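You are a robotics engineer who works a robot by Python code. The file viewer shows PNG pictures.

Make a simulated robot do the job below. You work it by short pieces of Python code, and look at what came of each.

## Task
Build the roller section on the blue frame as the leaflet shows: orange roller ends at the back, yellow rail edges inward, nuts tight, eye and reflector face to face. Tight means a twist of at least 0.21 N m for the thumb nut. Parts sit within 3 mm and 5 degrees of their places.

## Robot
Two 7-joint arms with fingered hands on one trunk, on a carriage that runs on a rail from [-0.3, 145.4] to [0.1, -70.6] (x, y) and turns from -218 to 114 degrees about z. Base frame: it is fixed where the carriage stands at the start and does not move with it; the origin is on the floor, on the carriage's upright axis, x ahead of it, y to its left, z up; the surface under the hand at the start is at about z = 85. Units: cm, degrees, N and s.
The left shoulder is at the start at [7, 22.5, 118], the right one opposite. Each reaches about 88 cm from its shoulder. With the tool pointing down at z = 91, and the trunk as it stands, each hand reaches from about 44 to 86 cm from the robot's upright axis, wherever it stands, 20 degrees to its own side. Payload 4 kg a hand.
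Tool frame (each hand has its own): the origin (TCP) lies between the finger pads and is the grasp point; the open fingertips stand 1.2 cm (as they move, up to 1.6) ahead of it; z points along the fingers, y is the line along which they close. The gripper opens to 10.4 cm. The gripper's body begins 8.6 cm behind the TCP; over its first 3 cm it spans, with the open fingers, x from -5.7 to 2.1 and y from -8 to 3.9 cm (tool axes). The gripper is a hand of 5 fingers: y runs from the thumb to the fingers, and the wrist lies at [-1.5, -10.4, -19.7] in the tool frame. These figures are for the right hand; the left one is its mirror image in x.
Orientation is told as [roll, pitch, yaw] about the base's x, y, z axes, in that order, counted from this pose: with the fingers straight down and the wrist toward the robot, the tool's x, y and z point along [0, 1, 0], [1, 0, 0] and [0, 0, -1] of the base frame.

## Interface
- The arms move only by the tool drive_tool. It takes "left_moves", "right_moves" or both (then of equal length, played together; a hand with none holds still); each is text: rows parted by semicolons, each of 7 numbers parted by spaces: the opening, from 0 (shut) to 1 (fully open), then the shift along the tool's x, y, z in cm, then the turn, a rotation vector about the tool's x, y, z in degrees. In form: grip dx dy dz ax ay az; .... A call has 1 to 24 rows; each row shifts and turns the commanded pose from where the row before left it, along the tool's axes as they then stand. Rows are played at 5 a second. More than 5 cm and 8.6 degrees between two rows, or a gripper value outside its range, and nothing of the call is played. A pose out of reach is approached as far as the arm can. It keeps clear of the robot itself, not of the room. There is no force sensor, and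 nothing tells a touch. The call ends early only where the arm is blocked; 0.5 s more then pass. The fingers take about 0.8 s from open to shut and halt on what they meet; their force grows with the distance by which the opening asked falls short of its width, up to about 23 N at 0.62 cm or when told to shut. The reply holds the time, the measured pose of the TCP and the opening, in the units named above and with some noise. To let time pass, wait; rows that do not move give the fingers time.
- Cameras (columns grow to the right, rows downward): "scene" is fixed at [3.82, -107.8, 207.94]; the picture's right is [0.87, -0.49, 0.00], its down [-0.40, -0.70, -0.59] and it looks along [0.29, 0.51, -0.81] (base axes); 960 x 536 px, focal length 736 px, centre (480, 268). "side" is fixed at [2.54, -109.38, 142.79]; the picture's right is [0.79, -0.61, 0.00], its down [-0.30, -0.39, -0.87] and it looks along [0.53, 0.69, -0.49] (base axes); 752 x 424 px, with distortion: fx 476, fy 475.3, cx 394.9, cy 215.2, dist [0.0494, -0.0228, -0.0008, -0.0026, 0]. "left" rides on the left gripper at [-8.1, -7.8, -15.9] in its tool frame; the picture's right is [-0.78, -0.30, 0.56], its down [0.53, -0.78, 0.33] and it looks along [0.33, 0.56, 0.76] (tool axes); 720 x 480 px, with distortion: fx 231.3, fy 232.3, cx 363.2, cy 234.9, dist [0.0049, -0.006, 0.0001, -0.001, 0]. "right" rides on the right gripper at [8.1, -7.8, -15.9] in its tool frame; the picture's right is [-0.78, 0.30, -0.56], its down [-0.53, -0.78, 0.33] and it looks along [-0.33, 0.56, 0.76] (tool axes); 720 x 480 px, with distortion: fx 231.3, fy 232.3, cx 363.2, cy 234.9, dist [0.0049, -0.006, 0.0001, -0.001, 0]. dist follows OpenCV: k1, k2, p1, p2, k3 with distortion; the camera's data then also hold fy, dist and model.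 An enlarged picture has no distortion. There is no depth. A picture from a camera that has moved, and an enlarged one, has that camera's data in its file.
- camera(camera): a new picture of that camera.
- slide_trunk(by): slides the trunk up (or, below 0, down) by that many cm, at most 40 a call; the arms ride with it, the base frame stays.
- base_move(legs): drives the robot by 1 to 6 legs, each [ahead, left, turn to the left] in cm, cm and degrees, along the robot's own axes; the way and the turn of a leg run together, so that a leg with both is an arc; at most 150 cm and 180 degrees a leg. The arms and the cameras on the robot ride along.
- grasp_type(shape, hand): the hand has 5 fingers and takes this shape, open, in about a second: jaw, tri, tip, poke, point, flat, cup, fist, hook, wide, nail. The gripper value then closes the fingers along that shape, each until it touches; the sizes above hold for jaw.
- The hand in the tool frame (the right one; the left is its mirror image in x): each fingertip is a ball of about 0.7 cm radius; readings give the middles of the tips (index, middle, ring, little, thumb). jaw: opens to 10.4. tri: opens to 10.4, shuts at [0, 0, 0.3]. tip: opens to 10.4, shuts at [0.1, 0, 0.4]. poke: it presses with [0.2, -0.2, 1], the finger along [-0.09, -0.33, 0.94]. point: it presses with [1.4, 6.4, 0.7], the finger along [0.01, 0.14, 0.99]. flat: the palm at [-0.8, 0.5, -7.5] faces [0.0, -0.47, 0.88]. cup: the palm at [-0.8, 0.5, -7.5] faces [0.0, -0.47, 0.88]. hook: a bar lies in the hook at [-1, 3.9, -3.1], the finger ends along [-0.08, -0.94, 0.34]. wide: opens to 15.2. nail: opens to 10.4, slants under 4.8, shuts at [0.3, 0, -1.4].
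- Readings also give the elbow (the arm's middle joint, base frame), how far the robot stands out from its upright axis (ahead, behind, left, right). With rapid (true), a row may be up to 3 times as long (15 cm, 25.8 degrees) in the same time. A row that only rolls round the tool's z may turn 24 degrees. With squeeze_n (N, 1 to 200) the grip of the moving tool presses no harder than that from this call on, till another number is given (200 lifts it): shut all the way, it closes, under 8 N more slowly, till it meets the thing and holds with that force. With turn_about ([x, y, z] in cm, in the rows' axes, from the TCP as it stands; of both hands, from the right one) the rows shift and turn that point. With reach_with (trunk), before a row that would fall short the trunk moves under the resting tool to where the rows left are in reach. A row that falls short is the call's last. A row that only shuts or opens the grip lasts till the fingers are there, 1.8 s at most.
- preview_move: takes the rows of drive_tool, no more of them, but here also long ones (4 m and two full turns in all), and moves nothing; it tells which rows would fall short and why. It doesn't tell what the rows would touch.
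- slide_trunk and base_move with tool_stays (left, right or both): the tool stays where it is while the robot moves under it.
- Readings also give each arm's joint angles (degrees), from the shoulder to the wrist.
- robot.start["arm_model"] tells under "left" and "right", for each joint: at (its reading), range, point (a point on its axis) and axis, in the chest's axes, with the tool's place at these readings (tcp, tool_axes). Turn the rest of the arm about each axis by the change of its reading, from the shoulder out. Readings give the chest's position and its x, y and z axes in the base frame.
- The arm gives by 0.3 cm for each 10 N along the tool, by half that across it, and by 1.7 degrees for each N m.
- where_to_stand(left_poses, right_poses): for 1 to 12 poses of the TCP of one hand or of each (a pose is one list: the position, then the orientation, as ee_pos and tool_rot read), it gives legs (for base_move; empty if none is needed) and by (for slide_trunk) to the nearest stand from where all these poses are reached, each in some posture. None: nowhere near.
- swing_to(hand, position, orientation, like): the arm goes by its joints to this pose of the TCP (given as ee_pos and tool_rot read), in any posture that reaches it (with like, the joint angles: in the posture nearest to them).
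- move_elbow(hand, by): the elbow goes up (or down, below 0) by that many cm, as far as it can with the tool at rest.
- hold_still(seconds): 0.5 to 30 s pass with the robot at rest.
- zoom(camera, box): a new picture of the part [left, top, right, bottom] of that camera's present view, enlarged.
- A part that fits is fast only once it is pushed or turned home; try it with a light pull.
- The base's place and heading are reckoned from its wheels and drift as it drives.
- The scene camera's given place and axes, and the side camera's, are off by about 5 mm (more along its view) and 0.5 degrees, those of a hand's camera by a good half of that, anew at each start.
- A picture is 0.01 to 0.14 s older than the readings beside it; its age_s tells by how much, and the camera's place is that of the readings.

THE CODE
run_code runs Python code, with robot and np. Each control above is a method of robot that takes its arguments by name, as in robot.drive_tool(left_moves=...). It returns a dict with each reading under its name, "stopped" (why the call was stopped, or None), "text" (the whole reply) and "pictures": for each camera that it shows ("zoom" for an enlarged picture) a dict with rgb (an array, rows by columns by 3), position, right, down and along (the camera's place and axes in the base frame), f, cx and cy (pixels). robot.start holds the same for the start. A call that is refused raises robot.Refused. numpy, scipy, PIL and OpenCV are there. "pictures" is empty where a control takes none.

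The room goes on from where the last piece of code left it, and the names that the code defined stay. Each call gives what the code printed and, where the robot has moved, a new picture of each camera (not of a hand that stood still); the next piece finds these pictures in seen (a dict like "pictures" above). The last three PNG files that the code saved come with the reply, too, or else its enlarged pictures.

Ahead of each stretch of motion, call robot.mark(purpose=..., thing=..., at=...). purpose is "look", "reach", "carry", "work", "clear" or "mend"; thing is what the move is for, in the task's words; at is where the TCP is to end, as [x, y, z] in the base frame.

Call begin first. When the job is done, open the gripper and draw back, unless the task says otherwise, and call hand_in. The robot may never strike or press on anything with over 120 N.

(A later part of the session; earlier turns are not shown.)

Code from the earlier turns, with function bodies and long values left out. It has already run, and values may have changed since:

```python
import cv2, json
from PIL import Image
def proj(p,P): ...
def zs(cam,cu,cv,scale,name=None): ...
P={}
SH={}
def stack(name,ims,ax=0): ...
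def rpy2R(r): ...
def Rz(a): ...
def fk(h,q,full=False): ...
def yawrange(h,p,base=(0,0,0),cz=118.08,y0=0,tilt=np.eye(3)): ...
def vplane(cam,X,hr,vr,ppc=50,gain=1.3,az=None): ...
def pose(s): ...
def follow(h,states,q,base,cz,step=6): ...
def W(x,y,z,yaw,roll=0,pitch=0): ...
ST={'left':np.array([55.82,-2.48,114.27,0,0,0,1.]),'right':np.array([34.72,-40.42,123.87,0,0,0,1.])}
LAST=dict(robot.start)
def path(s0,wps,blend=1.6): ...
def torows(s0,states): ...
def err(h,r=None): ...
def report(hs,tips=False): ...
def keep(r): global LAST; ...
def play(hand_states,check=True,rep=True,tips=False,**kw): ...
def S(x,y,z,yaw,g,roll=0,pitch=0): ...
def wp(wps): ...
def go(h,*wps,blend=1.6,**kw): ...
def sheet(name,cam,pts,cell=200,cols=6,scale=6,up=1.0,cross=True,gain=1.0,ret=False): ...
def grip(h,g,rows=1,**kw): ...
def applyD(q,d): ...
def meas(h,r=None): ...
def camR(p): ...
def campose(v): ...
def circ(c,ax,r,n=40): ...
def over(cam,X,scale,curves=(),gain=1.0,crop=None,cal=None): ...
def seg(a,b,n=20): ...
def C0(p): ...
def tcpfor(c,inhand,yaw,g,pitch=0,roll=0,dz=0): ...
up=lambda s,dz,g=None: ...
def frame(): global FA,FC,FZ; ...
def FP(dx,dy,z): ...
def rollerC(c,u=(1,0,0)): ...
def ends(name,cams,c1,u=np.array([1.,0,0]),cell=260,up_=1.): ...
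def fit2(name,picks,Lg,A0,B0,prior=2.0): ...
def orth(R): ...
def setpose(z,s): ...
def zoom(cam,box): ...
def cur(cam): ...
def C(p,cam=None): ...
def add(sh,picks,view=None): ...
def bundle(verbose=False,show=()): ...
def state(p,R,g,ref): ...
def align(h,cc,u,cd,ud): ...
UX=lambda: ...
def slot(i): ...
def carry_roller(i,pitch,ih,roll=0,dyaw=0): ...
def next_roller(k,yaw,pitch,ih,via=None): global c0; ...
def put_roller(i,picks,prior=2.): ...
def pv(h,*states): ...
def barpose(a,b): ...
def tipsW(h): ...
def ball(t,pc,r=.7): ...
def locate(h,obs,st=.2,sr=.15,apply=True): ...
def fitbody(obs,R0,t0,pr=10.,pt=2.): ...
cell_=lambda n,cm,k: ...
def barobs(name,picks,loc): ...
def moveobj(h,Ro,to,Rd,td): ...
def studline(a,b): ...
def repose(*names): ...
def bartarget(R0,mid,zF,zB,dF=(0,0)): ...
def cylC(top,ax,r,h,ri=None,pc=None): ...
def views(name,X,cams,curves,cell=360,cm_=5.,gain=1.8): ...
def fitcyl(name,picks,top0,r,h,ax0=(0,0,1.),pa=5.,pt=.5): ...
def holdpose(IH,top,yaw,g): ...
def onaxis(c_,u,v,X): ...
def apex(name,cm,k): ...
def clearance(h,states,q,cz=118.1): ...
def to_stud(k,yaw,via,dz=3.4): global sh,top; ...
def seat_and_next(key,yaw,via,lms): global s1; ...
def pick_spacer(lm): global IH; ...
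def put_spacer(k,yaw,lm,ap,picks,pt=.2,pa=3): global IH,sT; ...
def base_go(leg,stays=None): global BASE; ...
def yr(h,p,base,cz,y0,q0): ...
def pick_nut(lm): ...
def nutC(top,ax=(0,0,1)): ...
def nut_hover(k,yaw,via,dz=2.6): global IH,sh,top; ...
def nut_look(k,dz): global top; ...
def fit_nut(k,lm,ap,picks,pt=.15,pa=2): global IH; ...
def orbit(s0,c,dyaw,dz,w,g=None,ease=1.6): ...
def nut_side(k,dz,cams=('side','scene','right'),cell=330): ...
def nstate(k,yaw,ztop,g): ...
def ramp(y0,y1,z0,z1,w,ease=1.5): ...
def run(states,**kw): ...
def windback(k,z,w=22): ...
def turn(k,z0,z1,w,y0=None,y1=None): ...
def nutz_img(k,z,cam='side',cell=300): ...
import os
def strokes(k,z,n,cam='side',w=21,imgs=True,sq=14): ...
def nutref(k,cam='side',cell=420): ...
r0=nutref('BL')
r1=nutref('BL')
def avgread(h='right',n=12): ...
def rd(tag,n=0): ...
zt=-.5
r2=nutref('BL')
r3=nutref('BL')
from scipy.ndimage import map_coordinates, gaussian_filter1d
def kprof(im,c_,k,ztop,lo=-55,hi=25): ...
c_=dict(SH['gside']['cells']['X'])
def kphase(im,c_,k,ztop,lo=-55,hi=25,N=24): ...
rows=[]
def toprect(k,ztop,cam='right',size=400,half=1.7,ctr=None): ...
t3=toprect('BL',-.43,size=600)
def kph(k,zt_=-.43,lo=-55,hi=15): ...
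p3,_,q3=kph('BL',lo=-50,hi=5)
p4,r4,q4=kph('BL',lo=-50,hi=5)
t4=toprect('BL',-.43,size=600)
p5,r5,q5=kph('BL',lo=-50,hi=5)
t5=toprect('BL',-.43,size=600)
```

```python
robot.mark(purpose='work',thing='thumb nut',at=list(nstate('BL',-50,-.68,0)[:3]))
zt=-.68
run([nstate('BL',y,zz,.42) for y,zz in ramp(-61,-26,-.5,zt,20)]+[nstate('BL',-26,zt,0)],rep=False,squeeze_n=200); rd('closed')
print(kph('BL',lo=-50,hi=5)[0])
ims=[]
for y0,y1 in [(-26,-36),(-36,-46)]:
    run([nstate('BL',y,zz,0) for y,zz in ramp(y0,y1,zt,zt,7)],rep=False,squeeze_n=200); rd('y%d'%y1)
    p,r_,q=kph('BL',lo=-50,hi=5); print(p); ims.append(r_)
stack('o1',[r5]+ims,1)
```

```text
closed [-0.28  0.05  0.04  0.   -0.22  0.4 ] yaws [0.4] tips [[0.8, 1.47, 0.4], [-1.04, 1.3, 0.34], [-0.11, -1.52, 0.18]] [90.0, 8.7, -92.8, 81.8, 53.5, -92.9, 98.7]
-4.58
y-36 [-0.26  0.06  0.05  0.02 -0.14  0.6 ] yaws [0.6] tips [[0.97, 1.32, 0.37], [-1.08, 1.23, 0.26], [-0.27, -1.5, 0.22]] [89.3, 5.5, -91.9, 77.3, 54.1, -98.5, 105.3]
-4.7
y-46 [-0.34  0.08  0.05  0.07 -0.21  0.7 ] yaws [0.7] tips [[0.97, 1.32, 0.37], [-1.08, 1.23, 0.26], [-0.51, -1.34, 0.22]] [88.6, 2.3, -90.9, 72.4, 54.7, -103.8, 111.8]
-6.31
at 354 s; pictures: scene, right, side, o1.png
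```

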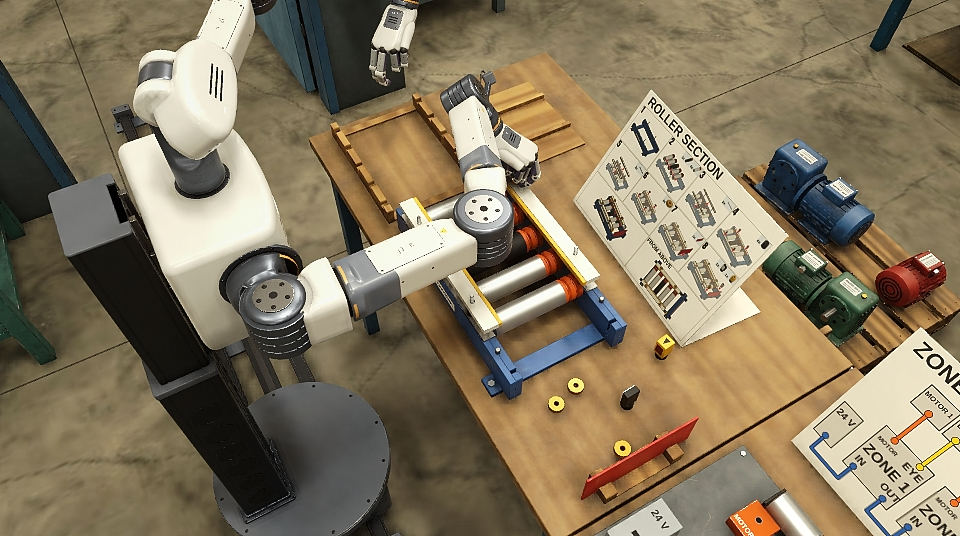

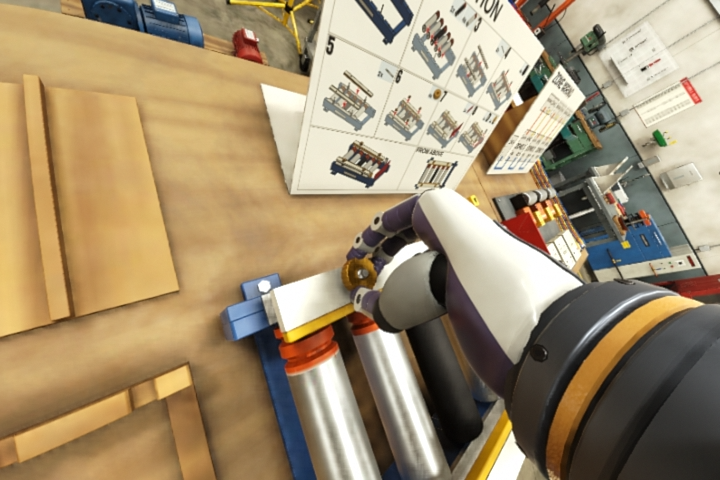

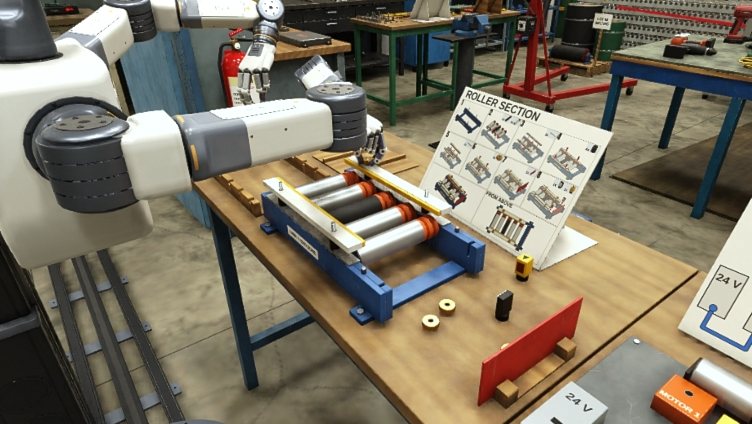

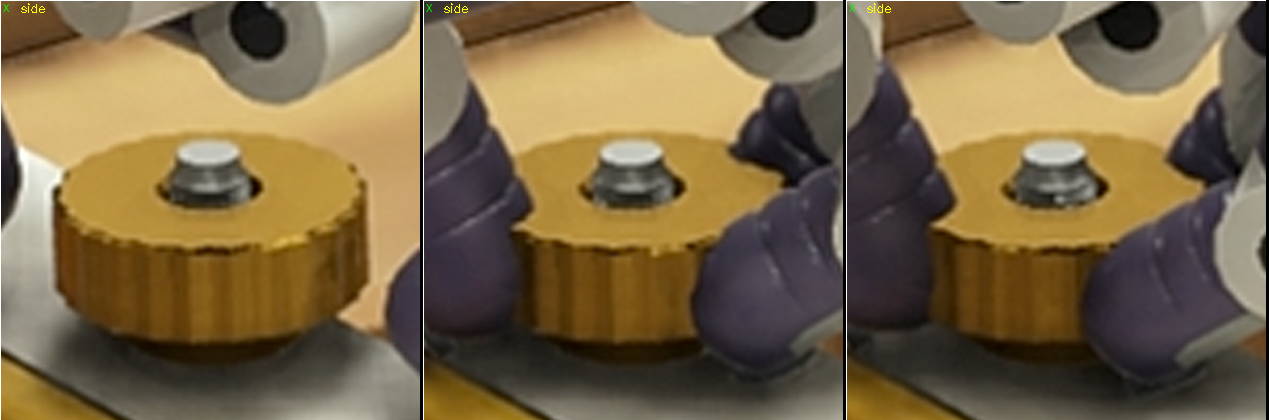

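```python
for y0,y1 in [(-46,-56)]:
    run([nstate('BL',y,zz,0) for y,zz in ramp(y0,y1,zt,zt,7)],rep=False,squeeze_n=200); rd('y%d'%y1)
    p,r_,q=kph('BL',lo=-50,hi=5); print(p); ims.append(r_)
stack('o1',ims,1)
nut_side('BL',-.43,cell=420)
```

```text
y-56 [-0.49 -0.78  0.16  0.22 -0.33 -0.2 ] yaws [-0.2] tips [[0.76, 0.97, 0.26], [-0.8, 0.48, 0.07], [-1.06, 0.02, -0.44]] [89.7, -0.5, -91.4, 66.7, 58.3, -108.1, 118.6]
-0.9
at 355 s; pictures: scene, right, left, side, o1.png, g.png
```

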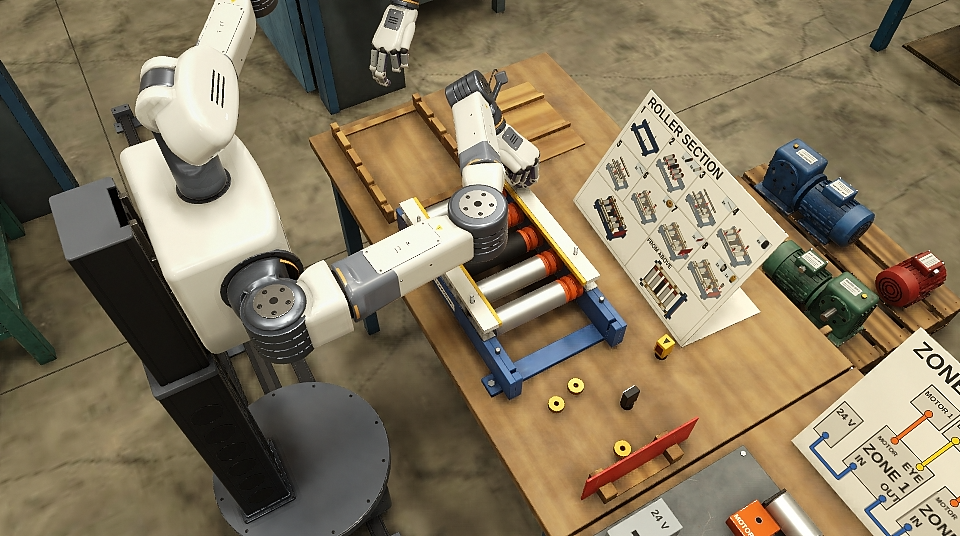

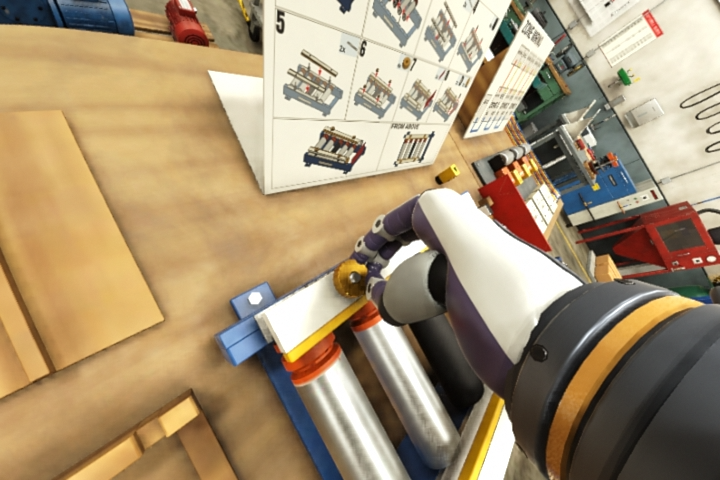

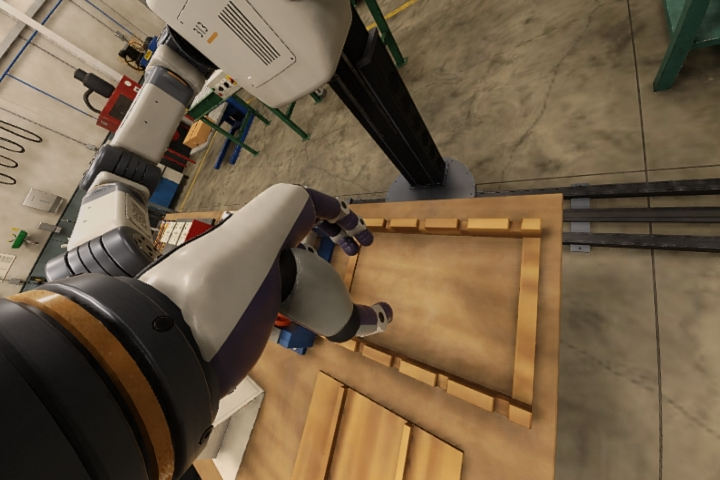

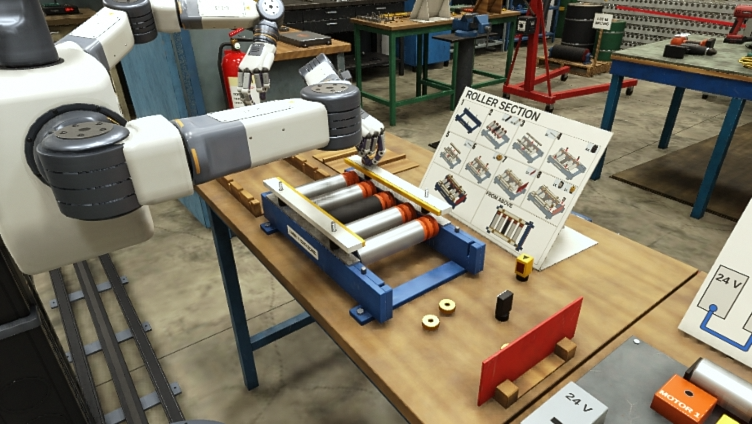

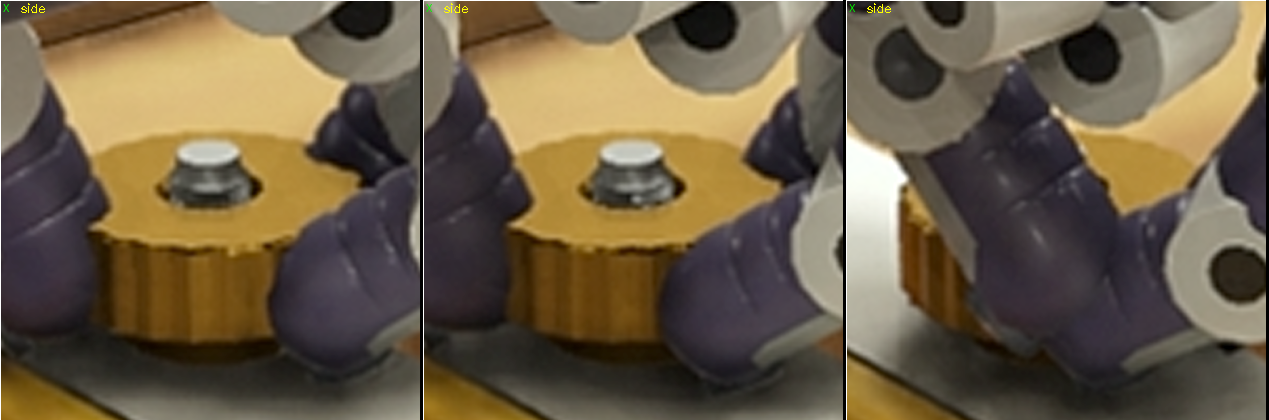

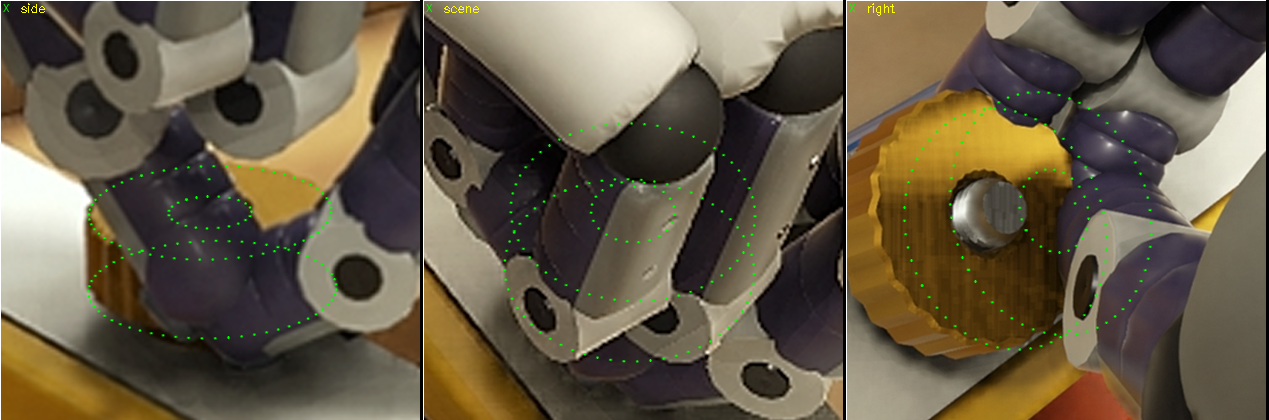

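```python
robot.mark(purpose='clear',thing='thumb nut',at=list(ST['right'][:3]))
grip('right',.42,rep=False); rd('open')
p6,r6,q6=kph('BL',lo=-50,hi=5); print(p5,p6, kphase(r6,c_,'BL',-.43,-55,55)[:2],kphase(r5,c_,'BL',-.43,-55,55)[:2],kphase(r2,c_,'BL',-.43,-55,55)[:2])
d=np.clip(128+2*(r6.astype(int)-r5),0,255).astype(np.uint8)
stack('o1',[r5,r6,d],1)
print(robot.start['text'][:3000])
```

```text
open [-0.08  0.09 -0.01  0.31 -0.27  0.4 ] yaws [0.4] tips [[0.86, 2.95, 0.38], [-0.88, 2.93, 0.43], [0.02, -3.01, 0.26]] [89.9, -1.2, -91.3, 66.0, 58.3, -107.8, 118.2]
-4.72 -7.25 (np.int64(19), np.float64(-6.78)) (np.int64(20), np.float64(-4.44)) (np.int64(23), np.float64(3.4))
time: 0.0
left_ee_pos: [55.89, -2.47, 114.25]
left_tool_rot: [0.0, 0.1, -0.1]
left_finger_gap: 10.36
left_shape: jaw
left_fingertips: [[-0.58, 5.84, 0.31], [1.11, 5.94, 0.39], [2.83, 5.98, 0.01], [4.29, 5.67, -1.85], [-0.01, -5.92, 0.19]]
left_joint angles: [92.4, 11.6, -65.0, 94.5, 56.0, -106.7, 70.1]
left_elbow: [40.79, 27.65, 120.17]
right_ee_pos: [34.74, -40.47, 123.85]
right_tool_rot: [0.1, 0.0, 0.0]
right_finger_gap: 10.38
right_shape: jaw
right_fingertips: [[0.52, 5.84, 0.28], [-1.12, 5.84, 0.41], [-2.73, 5.88, 0.08], [-4.34, 5.76, -1.86], [0.05, -5.83, 0.29]]
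right_joint angles: [48.3, 95.2, 4.4, 120.1, 102.5, -100.9, 31.0]
right_elbow: [5.86, -55.98, 121.61]
trunk travel left (down, up): [-67.5, 26.5]
robot x, y, heading: [-0.11, -0.07, -0.1]
stands out: [63.4, 22.8, 167.4, 92.7]
chest position: [0.06, -0.12, 118.08]
chest axes: [[1.0, 0.0, 0.0], [0.0, 1.0, 0.0], [0.0, 0.0, 1.0]]
at 356 s; pictures: scene, right, left, side, o1.png
```

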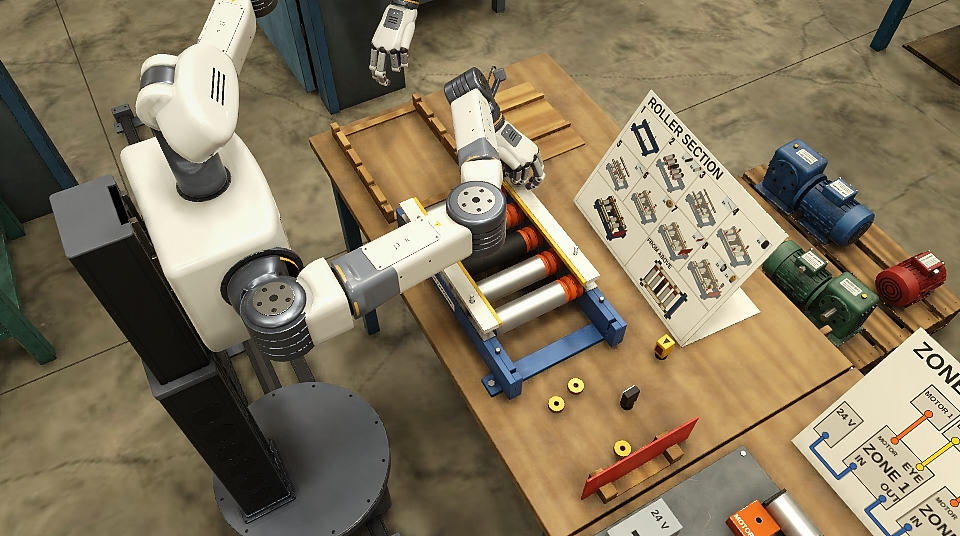

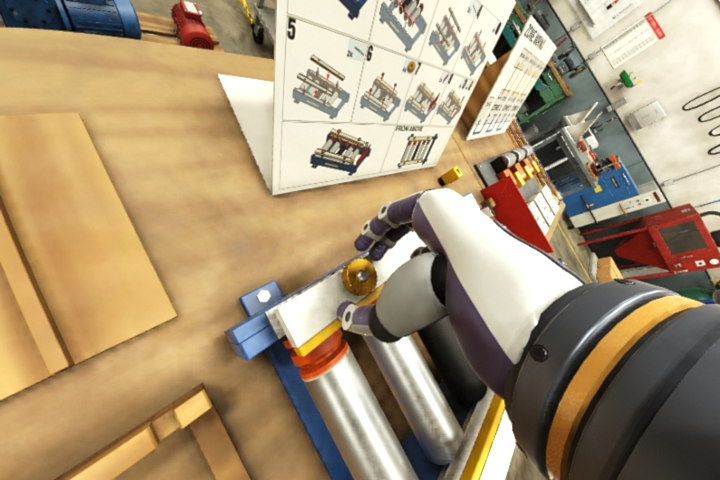

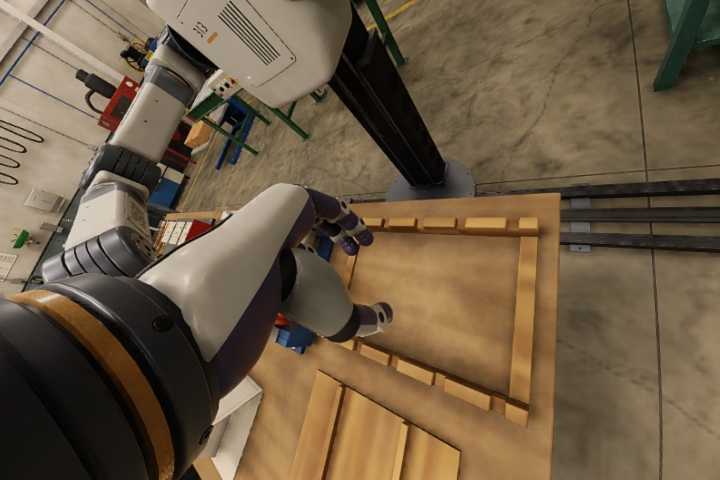

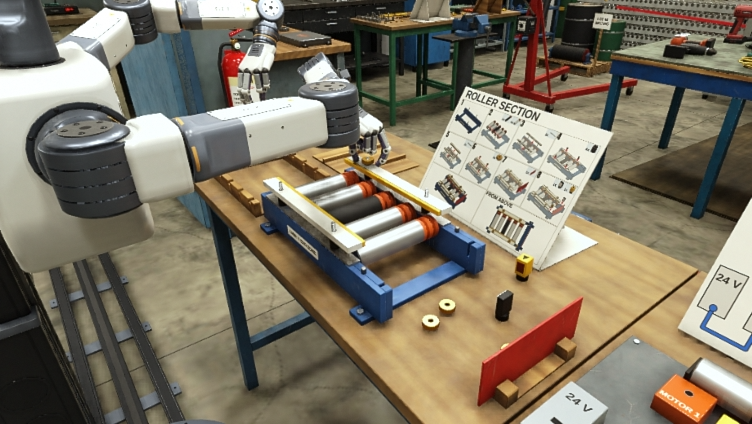

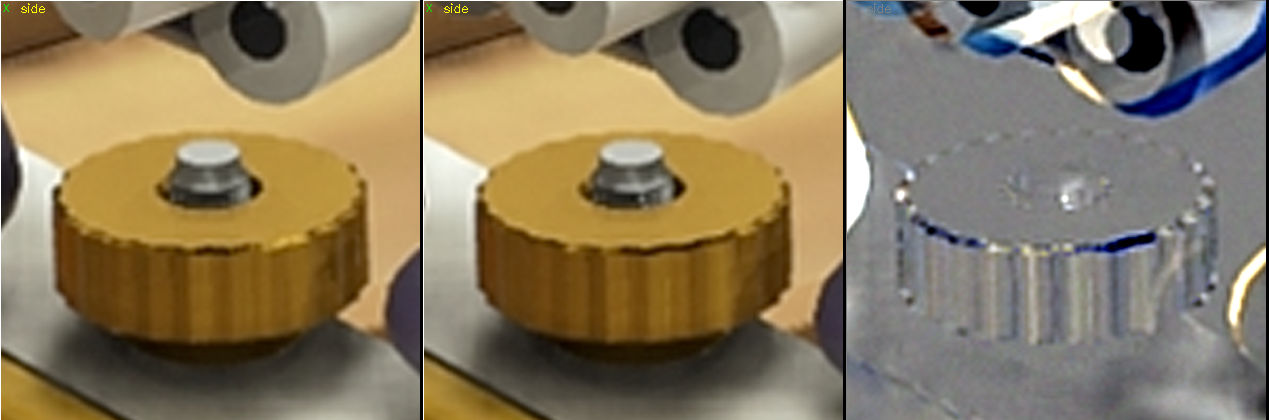

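```python
s0=ST['right'].copy(); R0=rpy2R(s0[3:6]); n0=np.array([-.12,0,0])
def at_(x,y,dz=.06):
    s=s0.copy(); s[:3]-=R0@(np.array([x,y,0])-n0); s[2]+=dz; return s
def rdt(tag):
    e1,e2=err('right'); R=rpy2R(ST['right'][3:6]); print(tag,'tool disp',(R.T@e1).round(2),e2.round(1),'tips',np.array(LAST['right_fingertips'])[[0,1,4]].round(2).tolist(),LAST['right_joint angles'],LAST['robot x, y, heading'],'phase',kph('BL',lo=-55,hi=-12)[0])
print(kph('BL',lo=-55,hi=-12)[0])
robot.mark(purpose='work',thing='thumb nut',at=list(at_(1.9,2.4)[:3]))
run([at_(.5,.4),at_(.87,.9),at_(.87,1.6),at_(.87,2.2),at_(.87,2.4)],rep=False); rdt('pushed')
nut_side('BL',-.43,cell=420)
```

```text
-7.21
pushed tool disp [-0.26  0.32 -0.02] [ 0.1 -0.4 -0.1] tips [[0.75, 3.62, 0.54], [-0.88, 2.93, 0.43], [0.02, -3.01, 0.26]] [90.9, -1.9, -93.9, 69.2, 61.6, -108.4, 123.2] [-0.44, -21.56, 0.2] phase -0.22
at 358 s; pictures: scene, right, side, g.png
```

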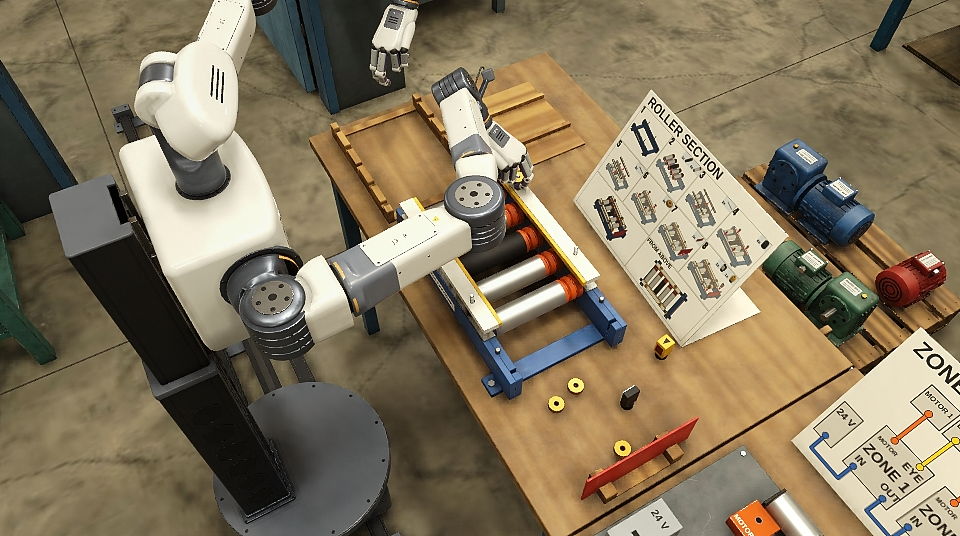

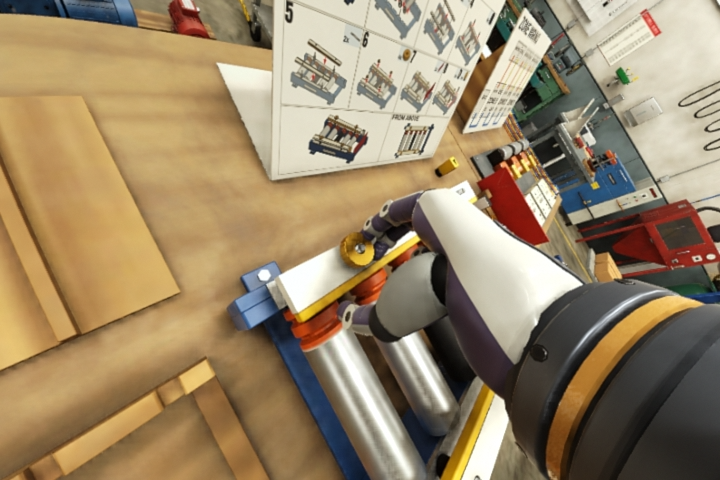

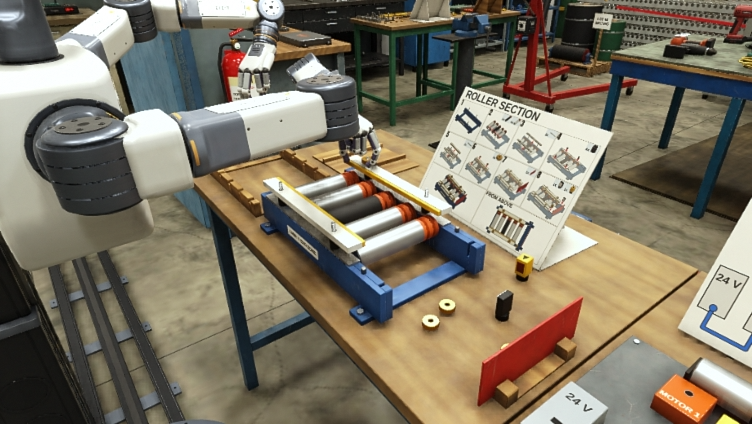

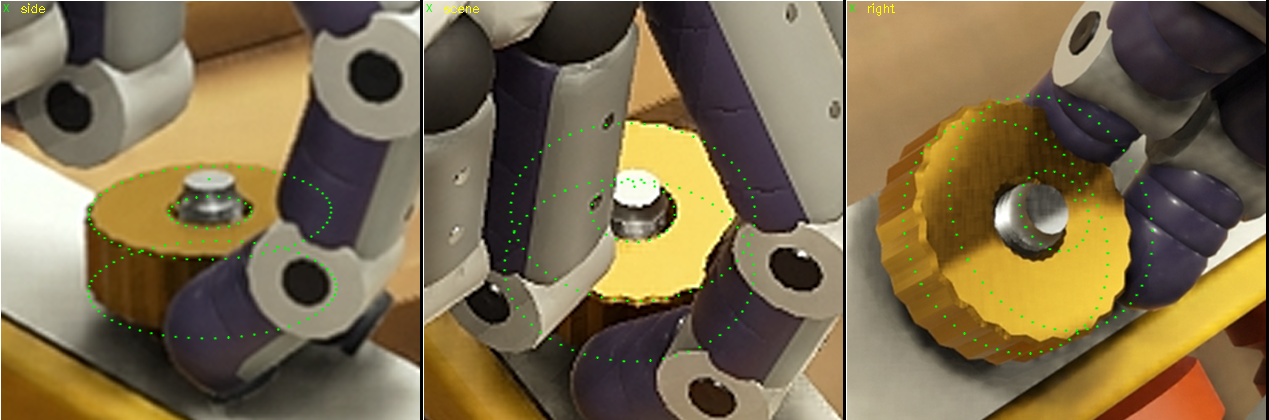

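```python
def rimphase(k,zt_,cam,a0,a1,show=None):
    """phase of the knurl from the rim's outline between base azimuths a0..a1"""
    X=P['s'+k]+[0,0,zt_]; pc=C(cur(cam)); uv=proj(pc,X[None])[0]; zz=zs(cam,uv[0],uv[1],6); pz=C(zz); g=zz['rgb'].astype(float)[...,0]
    an=np.arange(a0,a1,.25); rr=np.arange(1.05,1.9,.005)
    Q=X+np.stack([rr[:,None]*np.cos(np.radians(an)),rr[:,None]*np.sin(np.radians(an)),np.zeros((len(rr),len(an)))],-1).reshape(-1,3)
    u=proj(pz,Q)-.5; I=map_coordinates(g,[u[:,1],u[:,0]],order=3).reshape(len(rr),len(an))
    D=-np.gradient(gaussian_filter1d(I,3,axis=0),axis=0); e=rr[np.argmax(D,0)]
    q=e-np.polyval(np.polyfit(an,e,3),an); w=np.hanning(len(an)); c=(q*w*np.exp(-1j*np.radians(an)*24)).sum()
    if show: Image.fromarray(np.clip(I,0,255).astype(np.uint8)).resize((len(an)*2,len(rr)*2)).save(show+'.png')
    return round(np.degrees(-np.angle(c))/24,2),round(abs(c)/w.sum()*2,3)
print(rimphase('BL',-.43,'scene',-160,-95,'k'))
run([at_(1.15,2.4),at_(1.4,2.4)],rep=False); rdt('drag1')
print(rimphase('BL',-.43,'scene',-160,-95,'t'))
nut_side('BL',-.43,cell=420)
```

```text
(np.float64(4.15), np.float64(0.076))
drag1 tool disp [-0.24  0.15 -0.02] [ 0.1 -0.4 -0.2] tips [[0.93, 3.47, 0.42], [-0.88, 2.93, 0.43], [0.02, -3.01, 0.26]] [92.4, -1.2, -96.0, 70.9, 64.1, -107.5, 124.8] [-0.44, -21.55, 0.2] phase -1.45
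(np.float64(1.34), np.float64(0.067))
at 358 s; pictures: scene, right, side, k.png, t.png, g.png
```

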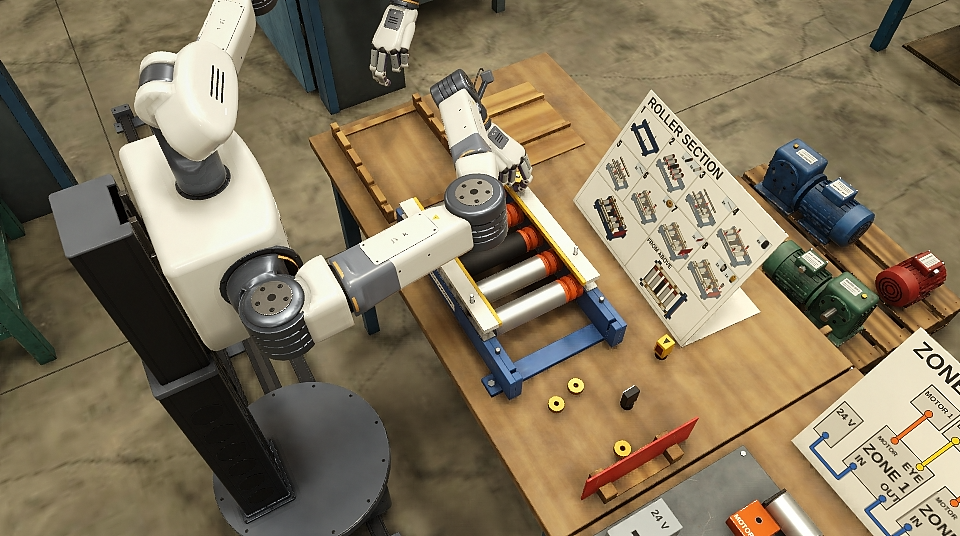

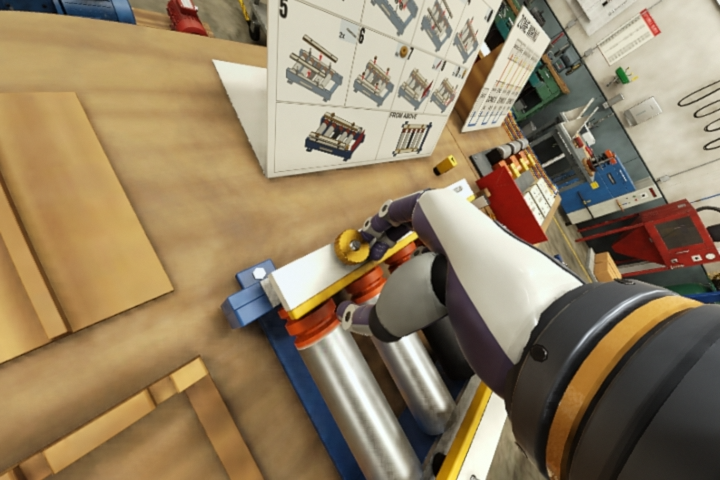

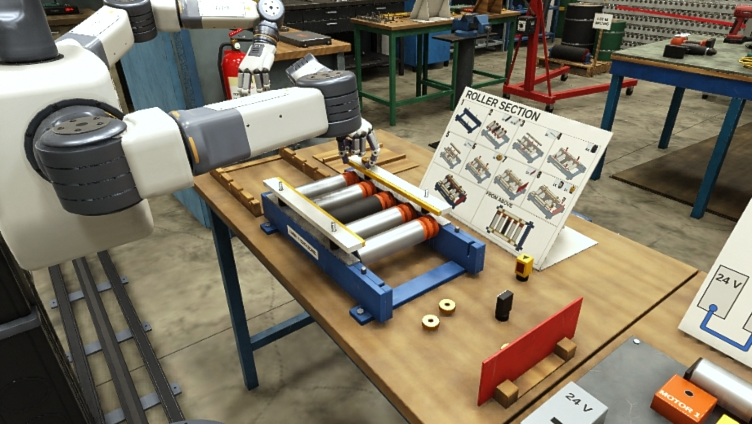

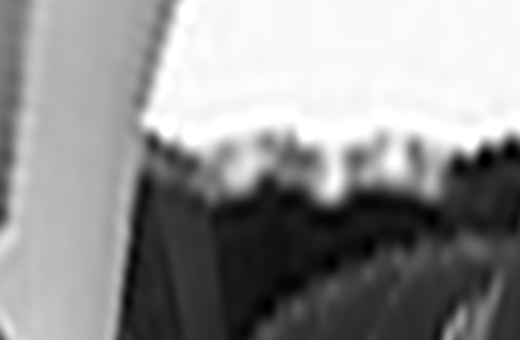

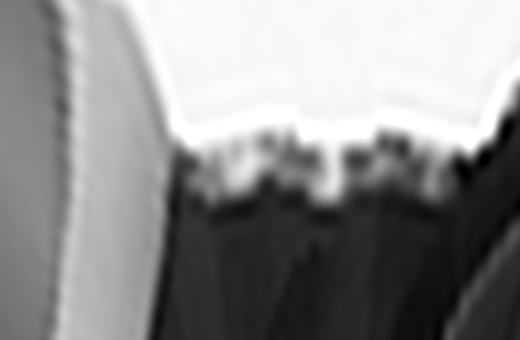

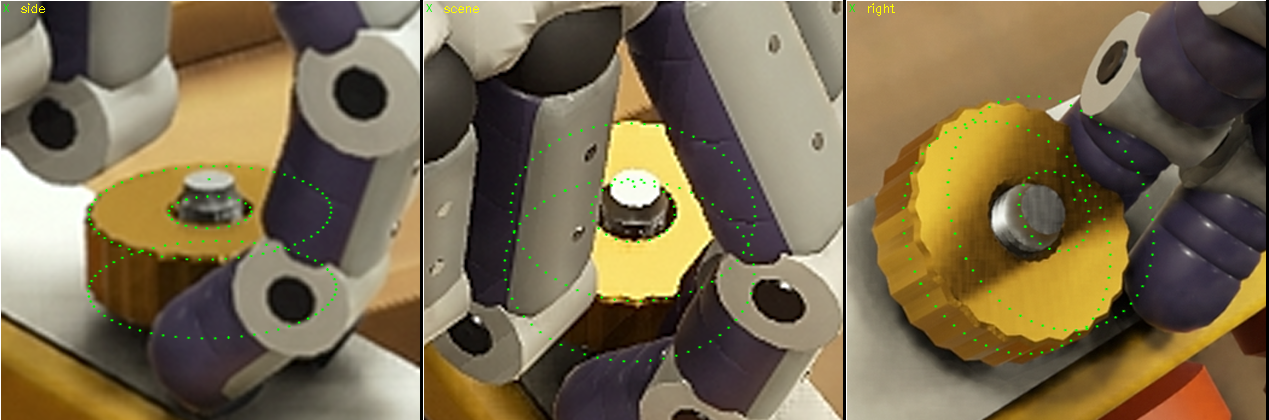

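```python
ra=nutref('BL','scene'); sa=nutref('BL','side')
c=P['sBL']; sA=at_(1.3,3.3)
def rot_about(s,c,d):
    s=s.copy(); s[:2]=c[:2]+(Rz(d)@[s[0]-c[0],s[1]-c[1],0])[:2]; s[5]+=d; return s
run([rot_about(at_(1.37,2.8),c,-2),rot_about(at_(1.32,3.15),c,-5),rot_about(sA,c,-9),rot_about(sA,c,-12)],rep=False); rdt('drag2')
rb=nutref('BL','scene'); sb=nutref('BL','side')
stack('o1',[ra,rb,sa,sb],1)
print(rimphase('BL',-.43,'scene',-160,-95,'t'))
nut_side('BL',-.43,cell=420)
```

```text
drag2 tool disp [-0.39  0.9   0.1 ] [-0.3 -0.3 -0.3] tips [[0.73, 3.45, 0.42], [-0.88, 2.93, 0.43], [0.02, -3.01, 0.26]] [91.0, -6.8, -94.6, 60.6, 65.7, -112.5, 131.0] [-0.44, -21.56, 0.2] phase 1.55
(np.float64(-0.91), np.float64(0.063))
at 360 s; pictures: scene, right, side, o1.png, t.png, g.png
```

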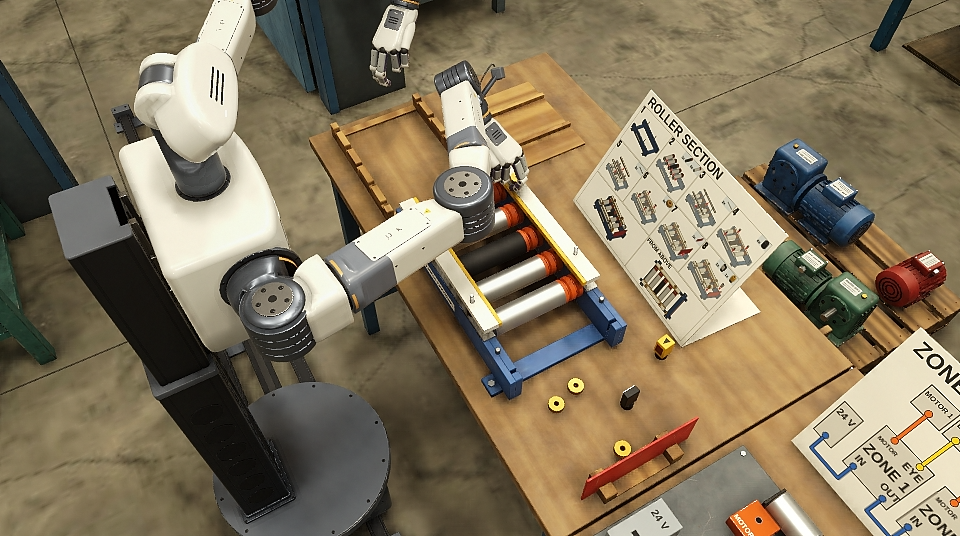

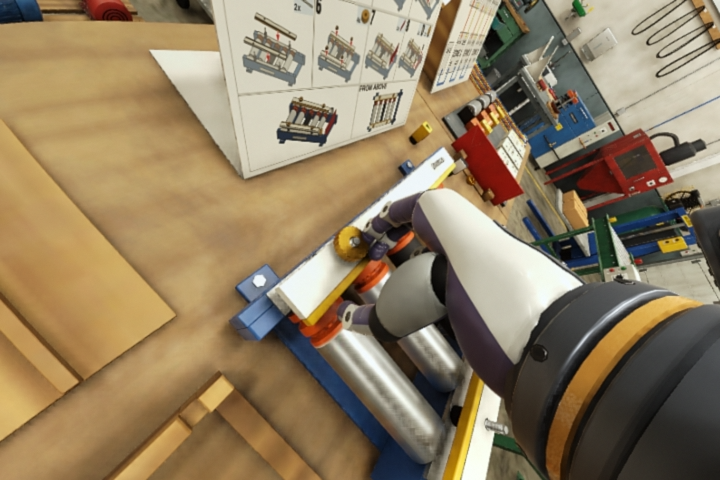

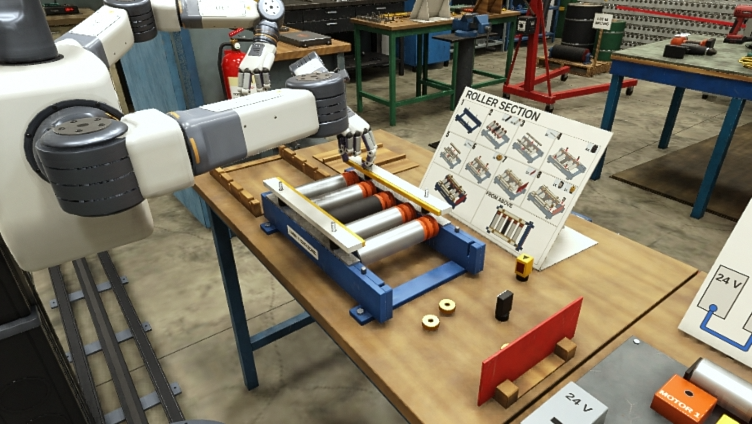

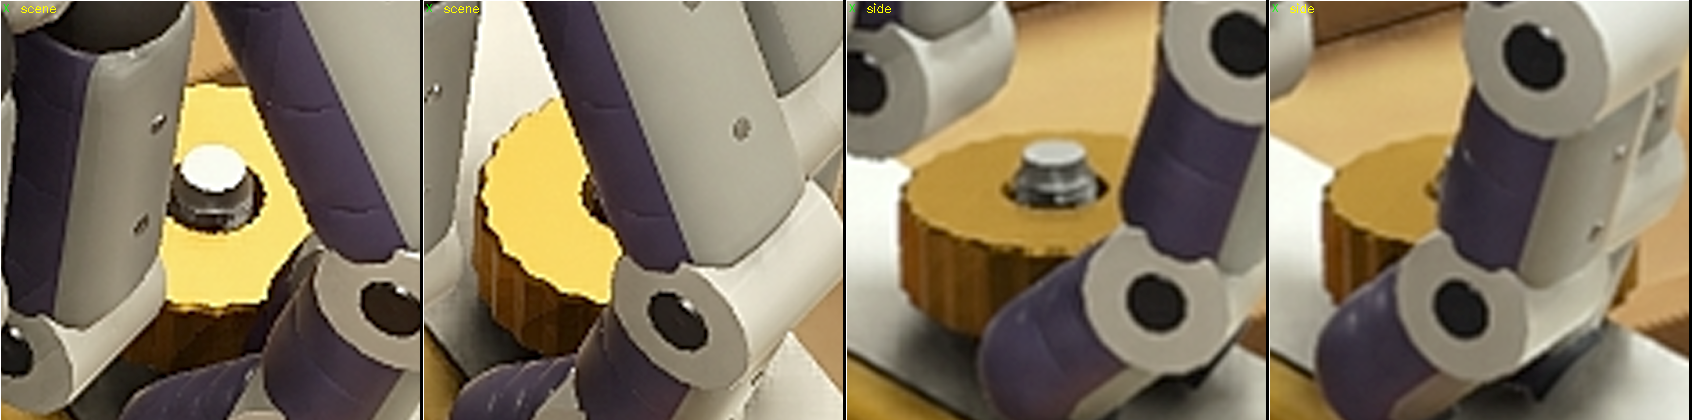

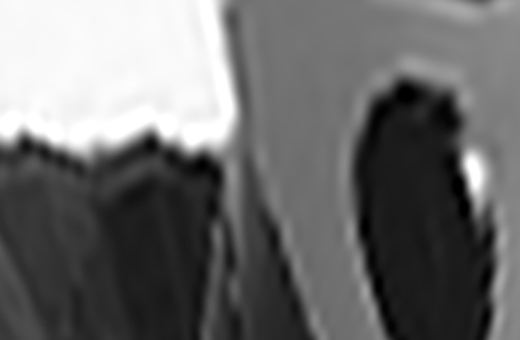

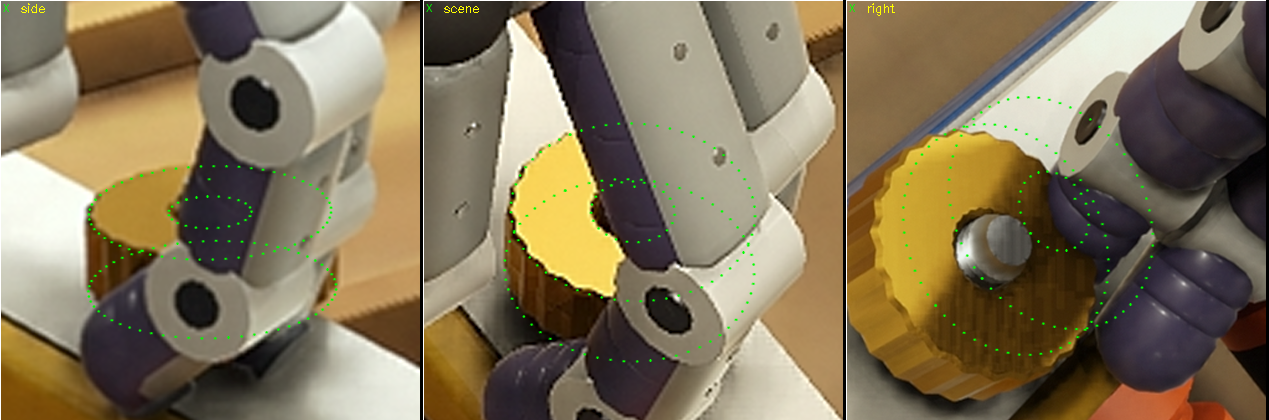

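```python
robot.mark(purpose='clear',thing='thumb nut',at=list(at_(-.12,0)[:3]))
run([rot_about(at_(*q),c,d) for q,d in [((1.5,2.75),-12),((1.8,1.9),-12),((1.9,1.1),-11),((.9,.3),-6),((-.12,0),0)]],rep=False); rdt('free')
p7,r7,q7=kph('BL',lo=-50,hi=5); print(p6,p7, kphase(r7,c_,'BL',-.43,-55,55)[:2],kphase(r6,c_,'BL',-.43,-55,55)[:2])
d=np.clip(128+2*(r7.astype(int)-r6),0,255).astype(np.uint8)
stack('o1',[r6,r7,d],1)
```

```text
free tool disp [-0.09 -0.02  0.03] [-0.1 -0.4  0.3] tips [[0.88, 2.92, 0.37], [-0.88, 2.93, 0.43], [0.02, -3.01, 0.26]] [91.8, -1.7, -95.5, 65.6, 61.9, -105.4, 119.7] [-0.44, -21.56, 0.2] phase -4.94
-7.25 -4.95 (np.int64(20), np.float64(-4.71)) (np.int64(19), np.float64(-6.78))
at 362 s; pictures: scene, right, left, side, o1.png
```

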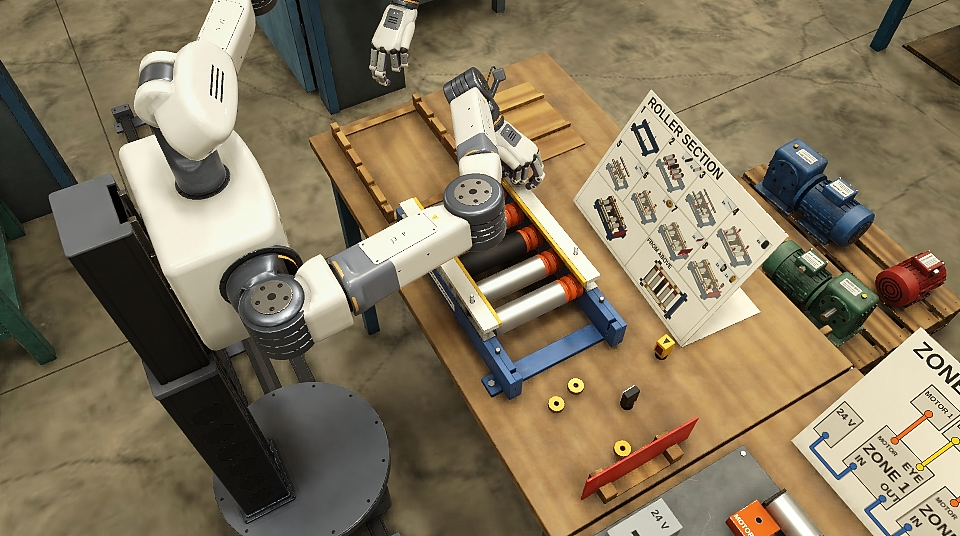

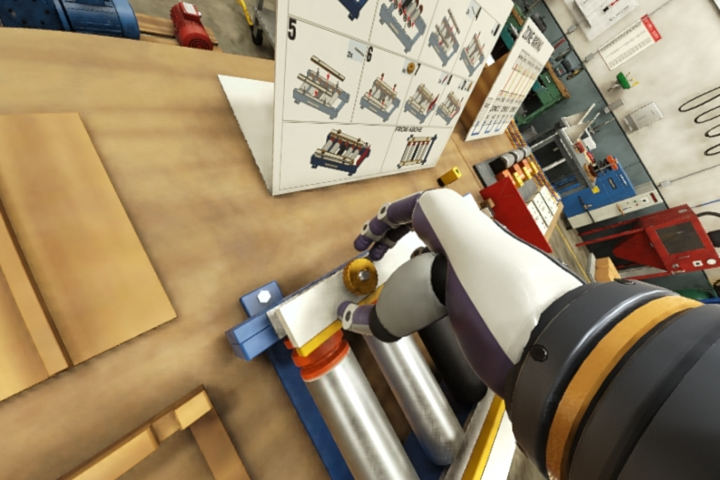

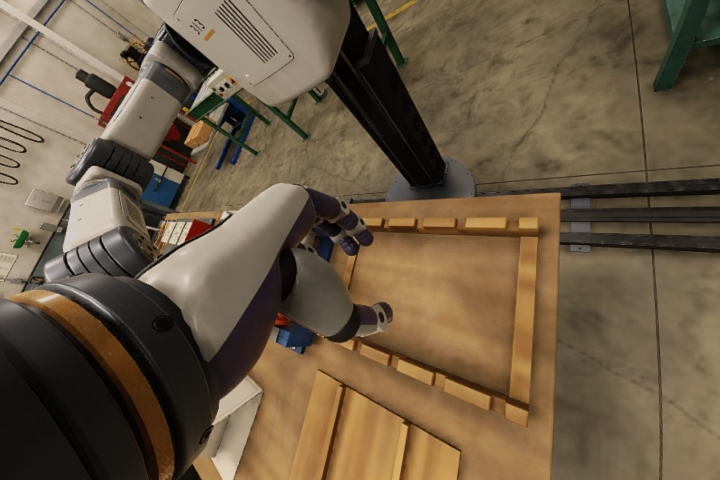

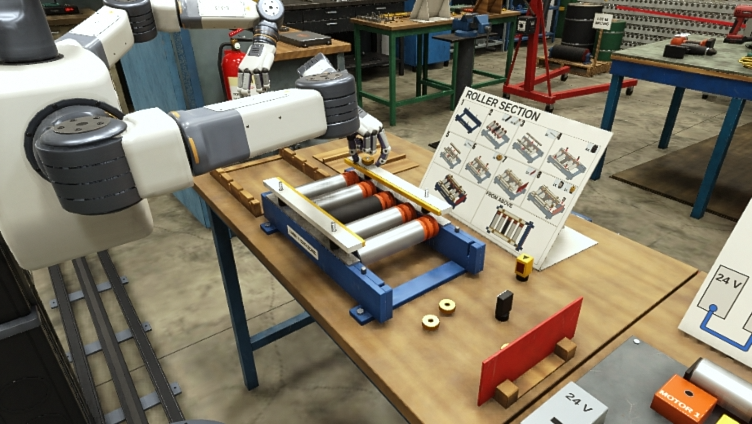

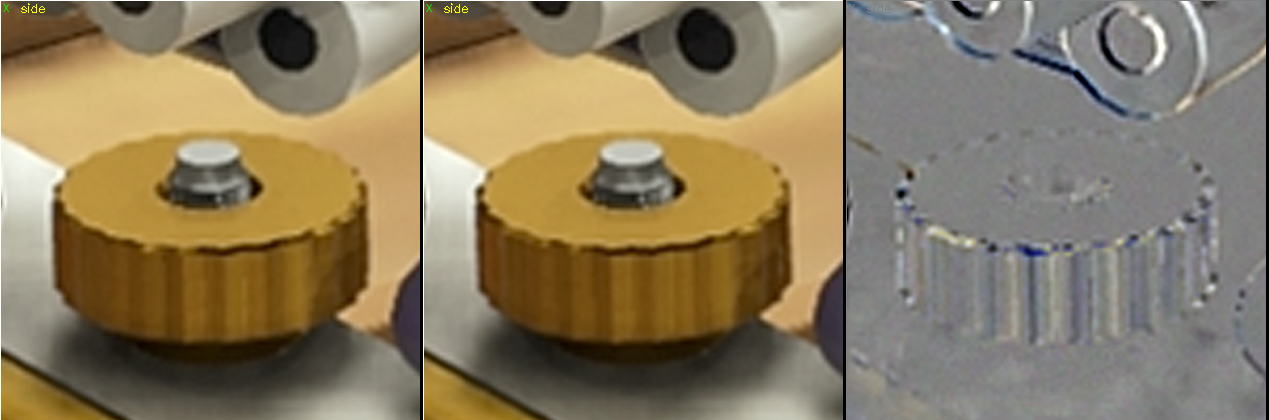

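```python
rc=nutref('BL','scene'); cs_=dict(SH['gscene']['cells']['X'])
def unwrap(im,c_,k,zt_,a0,a1,side=True):
    pc=C(c_); X=P['s'+k]+[0,0,zt_]; an=np.arange(a0,a1,.125)
    if side:
        zz=np.linspace(.15,-1.1,80); Q=X+np.stack([1.47*np.cos(np.radians(an))[None]+0*zz[:,None],1.47*np.sin(np.radians(an))[None]+0*zz[:,None],zz[:,None]+0*an[None]],-1)
    else:
        rr=np.linspace(1.2,1.75,80); Q=X+np.stack([rr[:,None]*np.cos(np.radians(an)),rr[:,None]*np.sin(np.radians(an)),0*rr[:,None]*an],-1)
    u=(proj(pc,Q.reshape(-1,3))-.5).reshape(Q.shape[0],Q.shape[1],2).astype(np.float32); o=cv2.remap(im,u[...,0],u[...,1],cv2.INTER_CUBIC)
    for a in range(int(a0),int(a1),15): o[:8,int((a-a0)*8)]=(0,255,0)
    return o
rows=[np.clip(unwrap(im,c_,'BL',-.43,-205,-85).astype(float)*2,0,255).astype(np.uint8) for im in (r5,r6,sa,sb,r7)]
rows+=[unwrap(im,cs_,'BL',-.43,-205,-85,False) for im in (ra,rb,rc)]
Image.fromarray(np.vstack(rows)).save('k.png')
if os.path.exists('o1.png'): os.remove('o1.png')
```

```text
at 362 s; pictures: k.png
```

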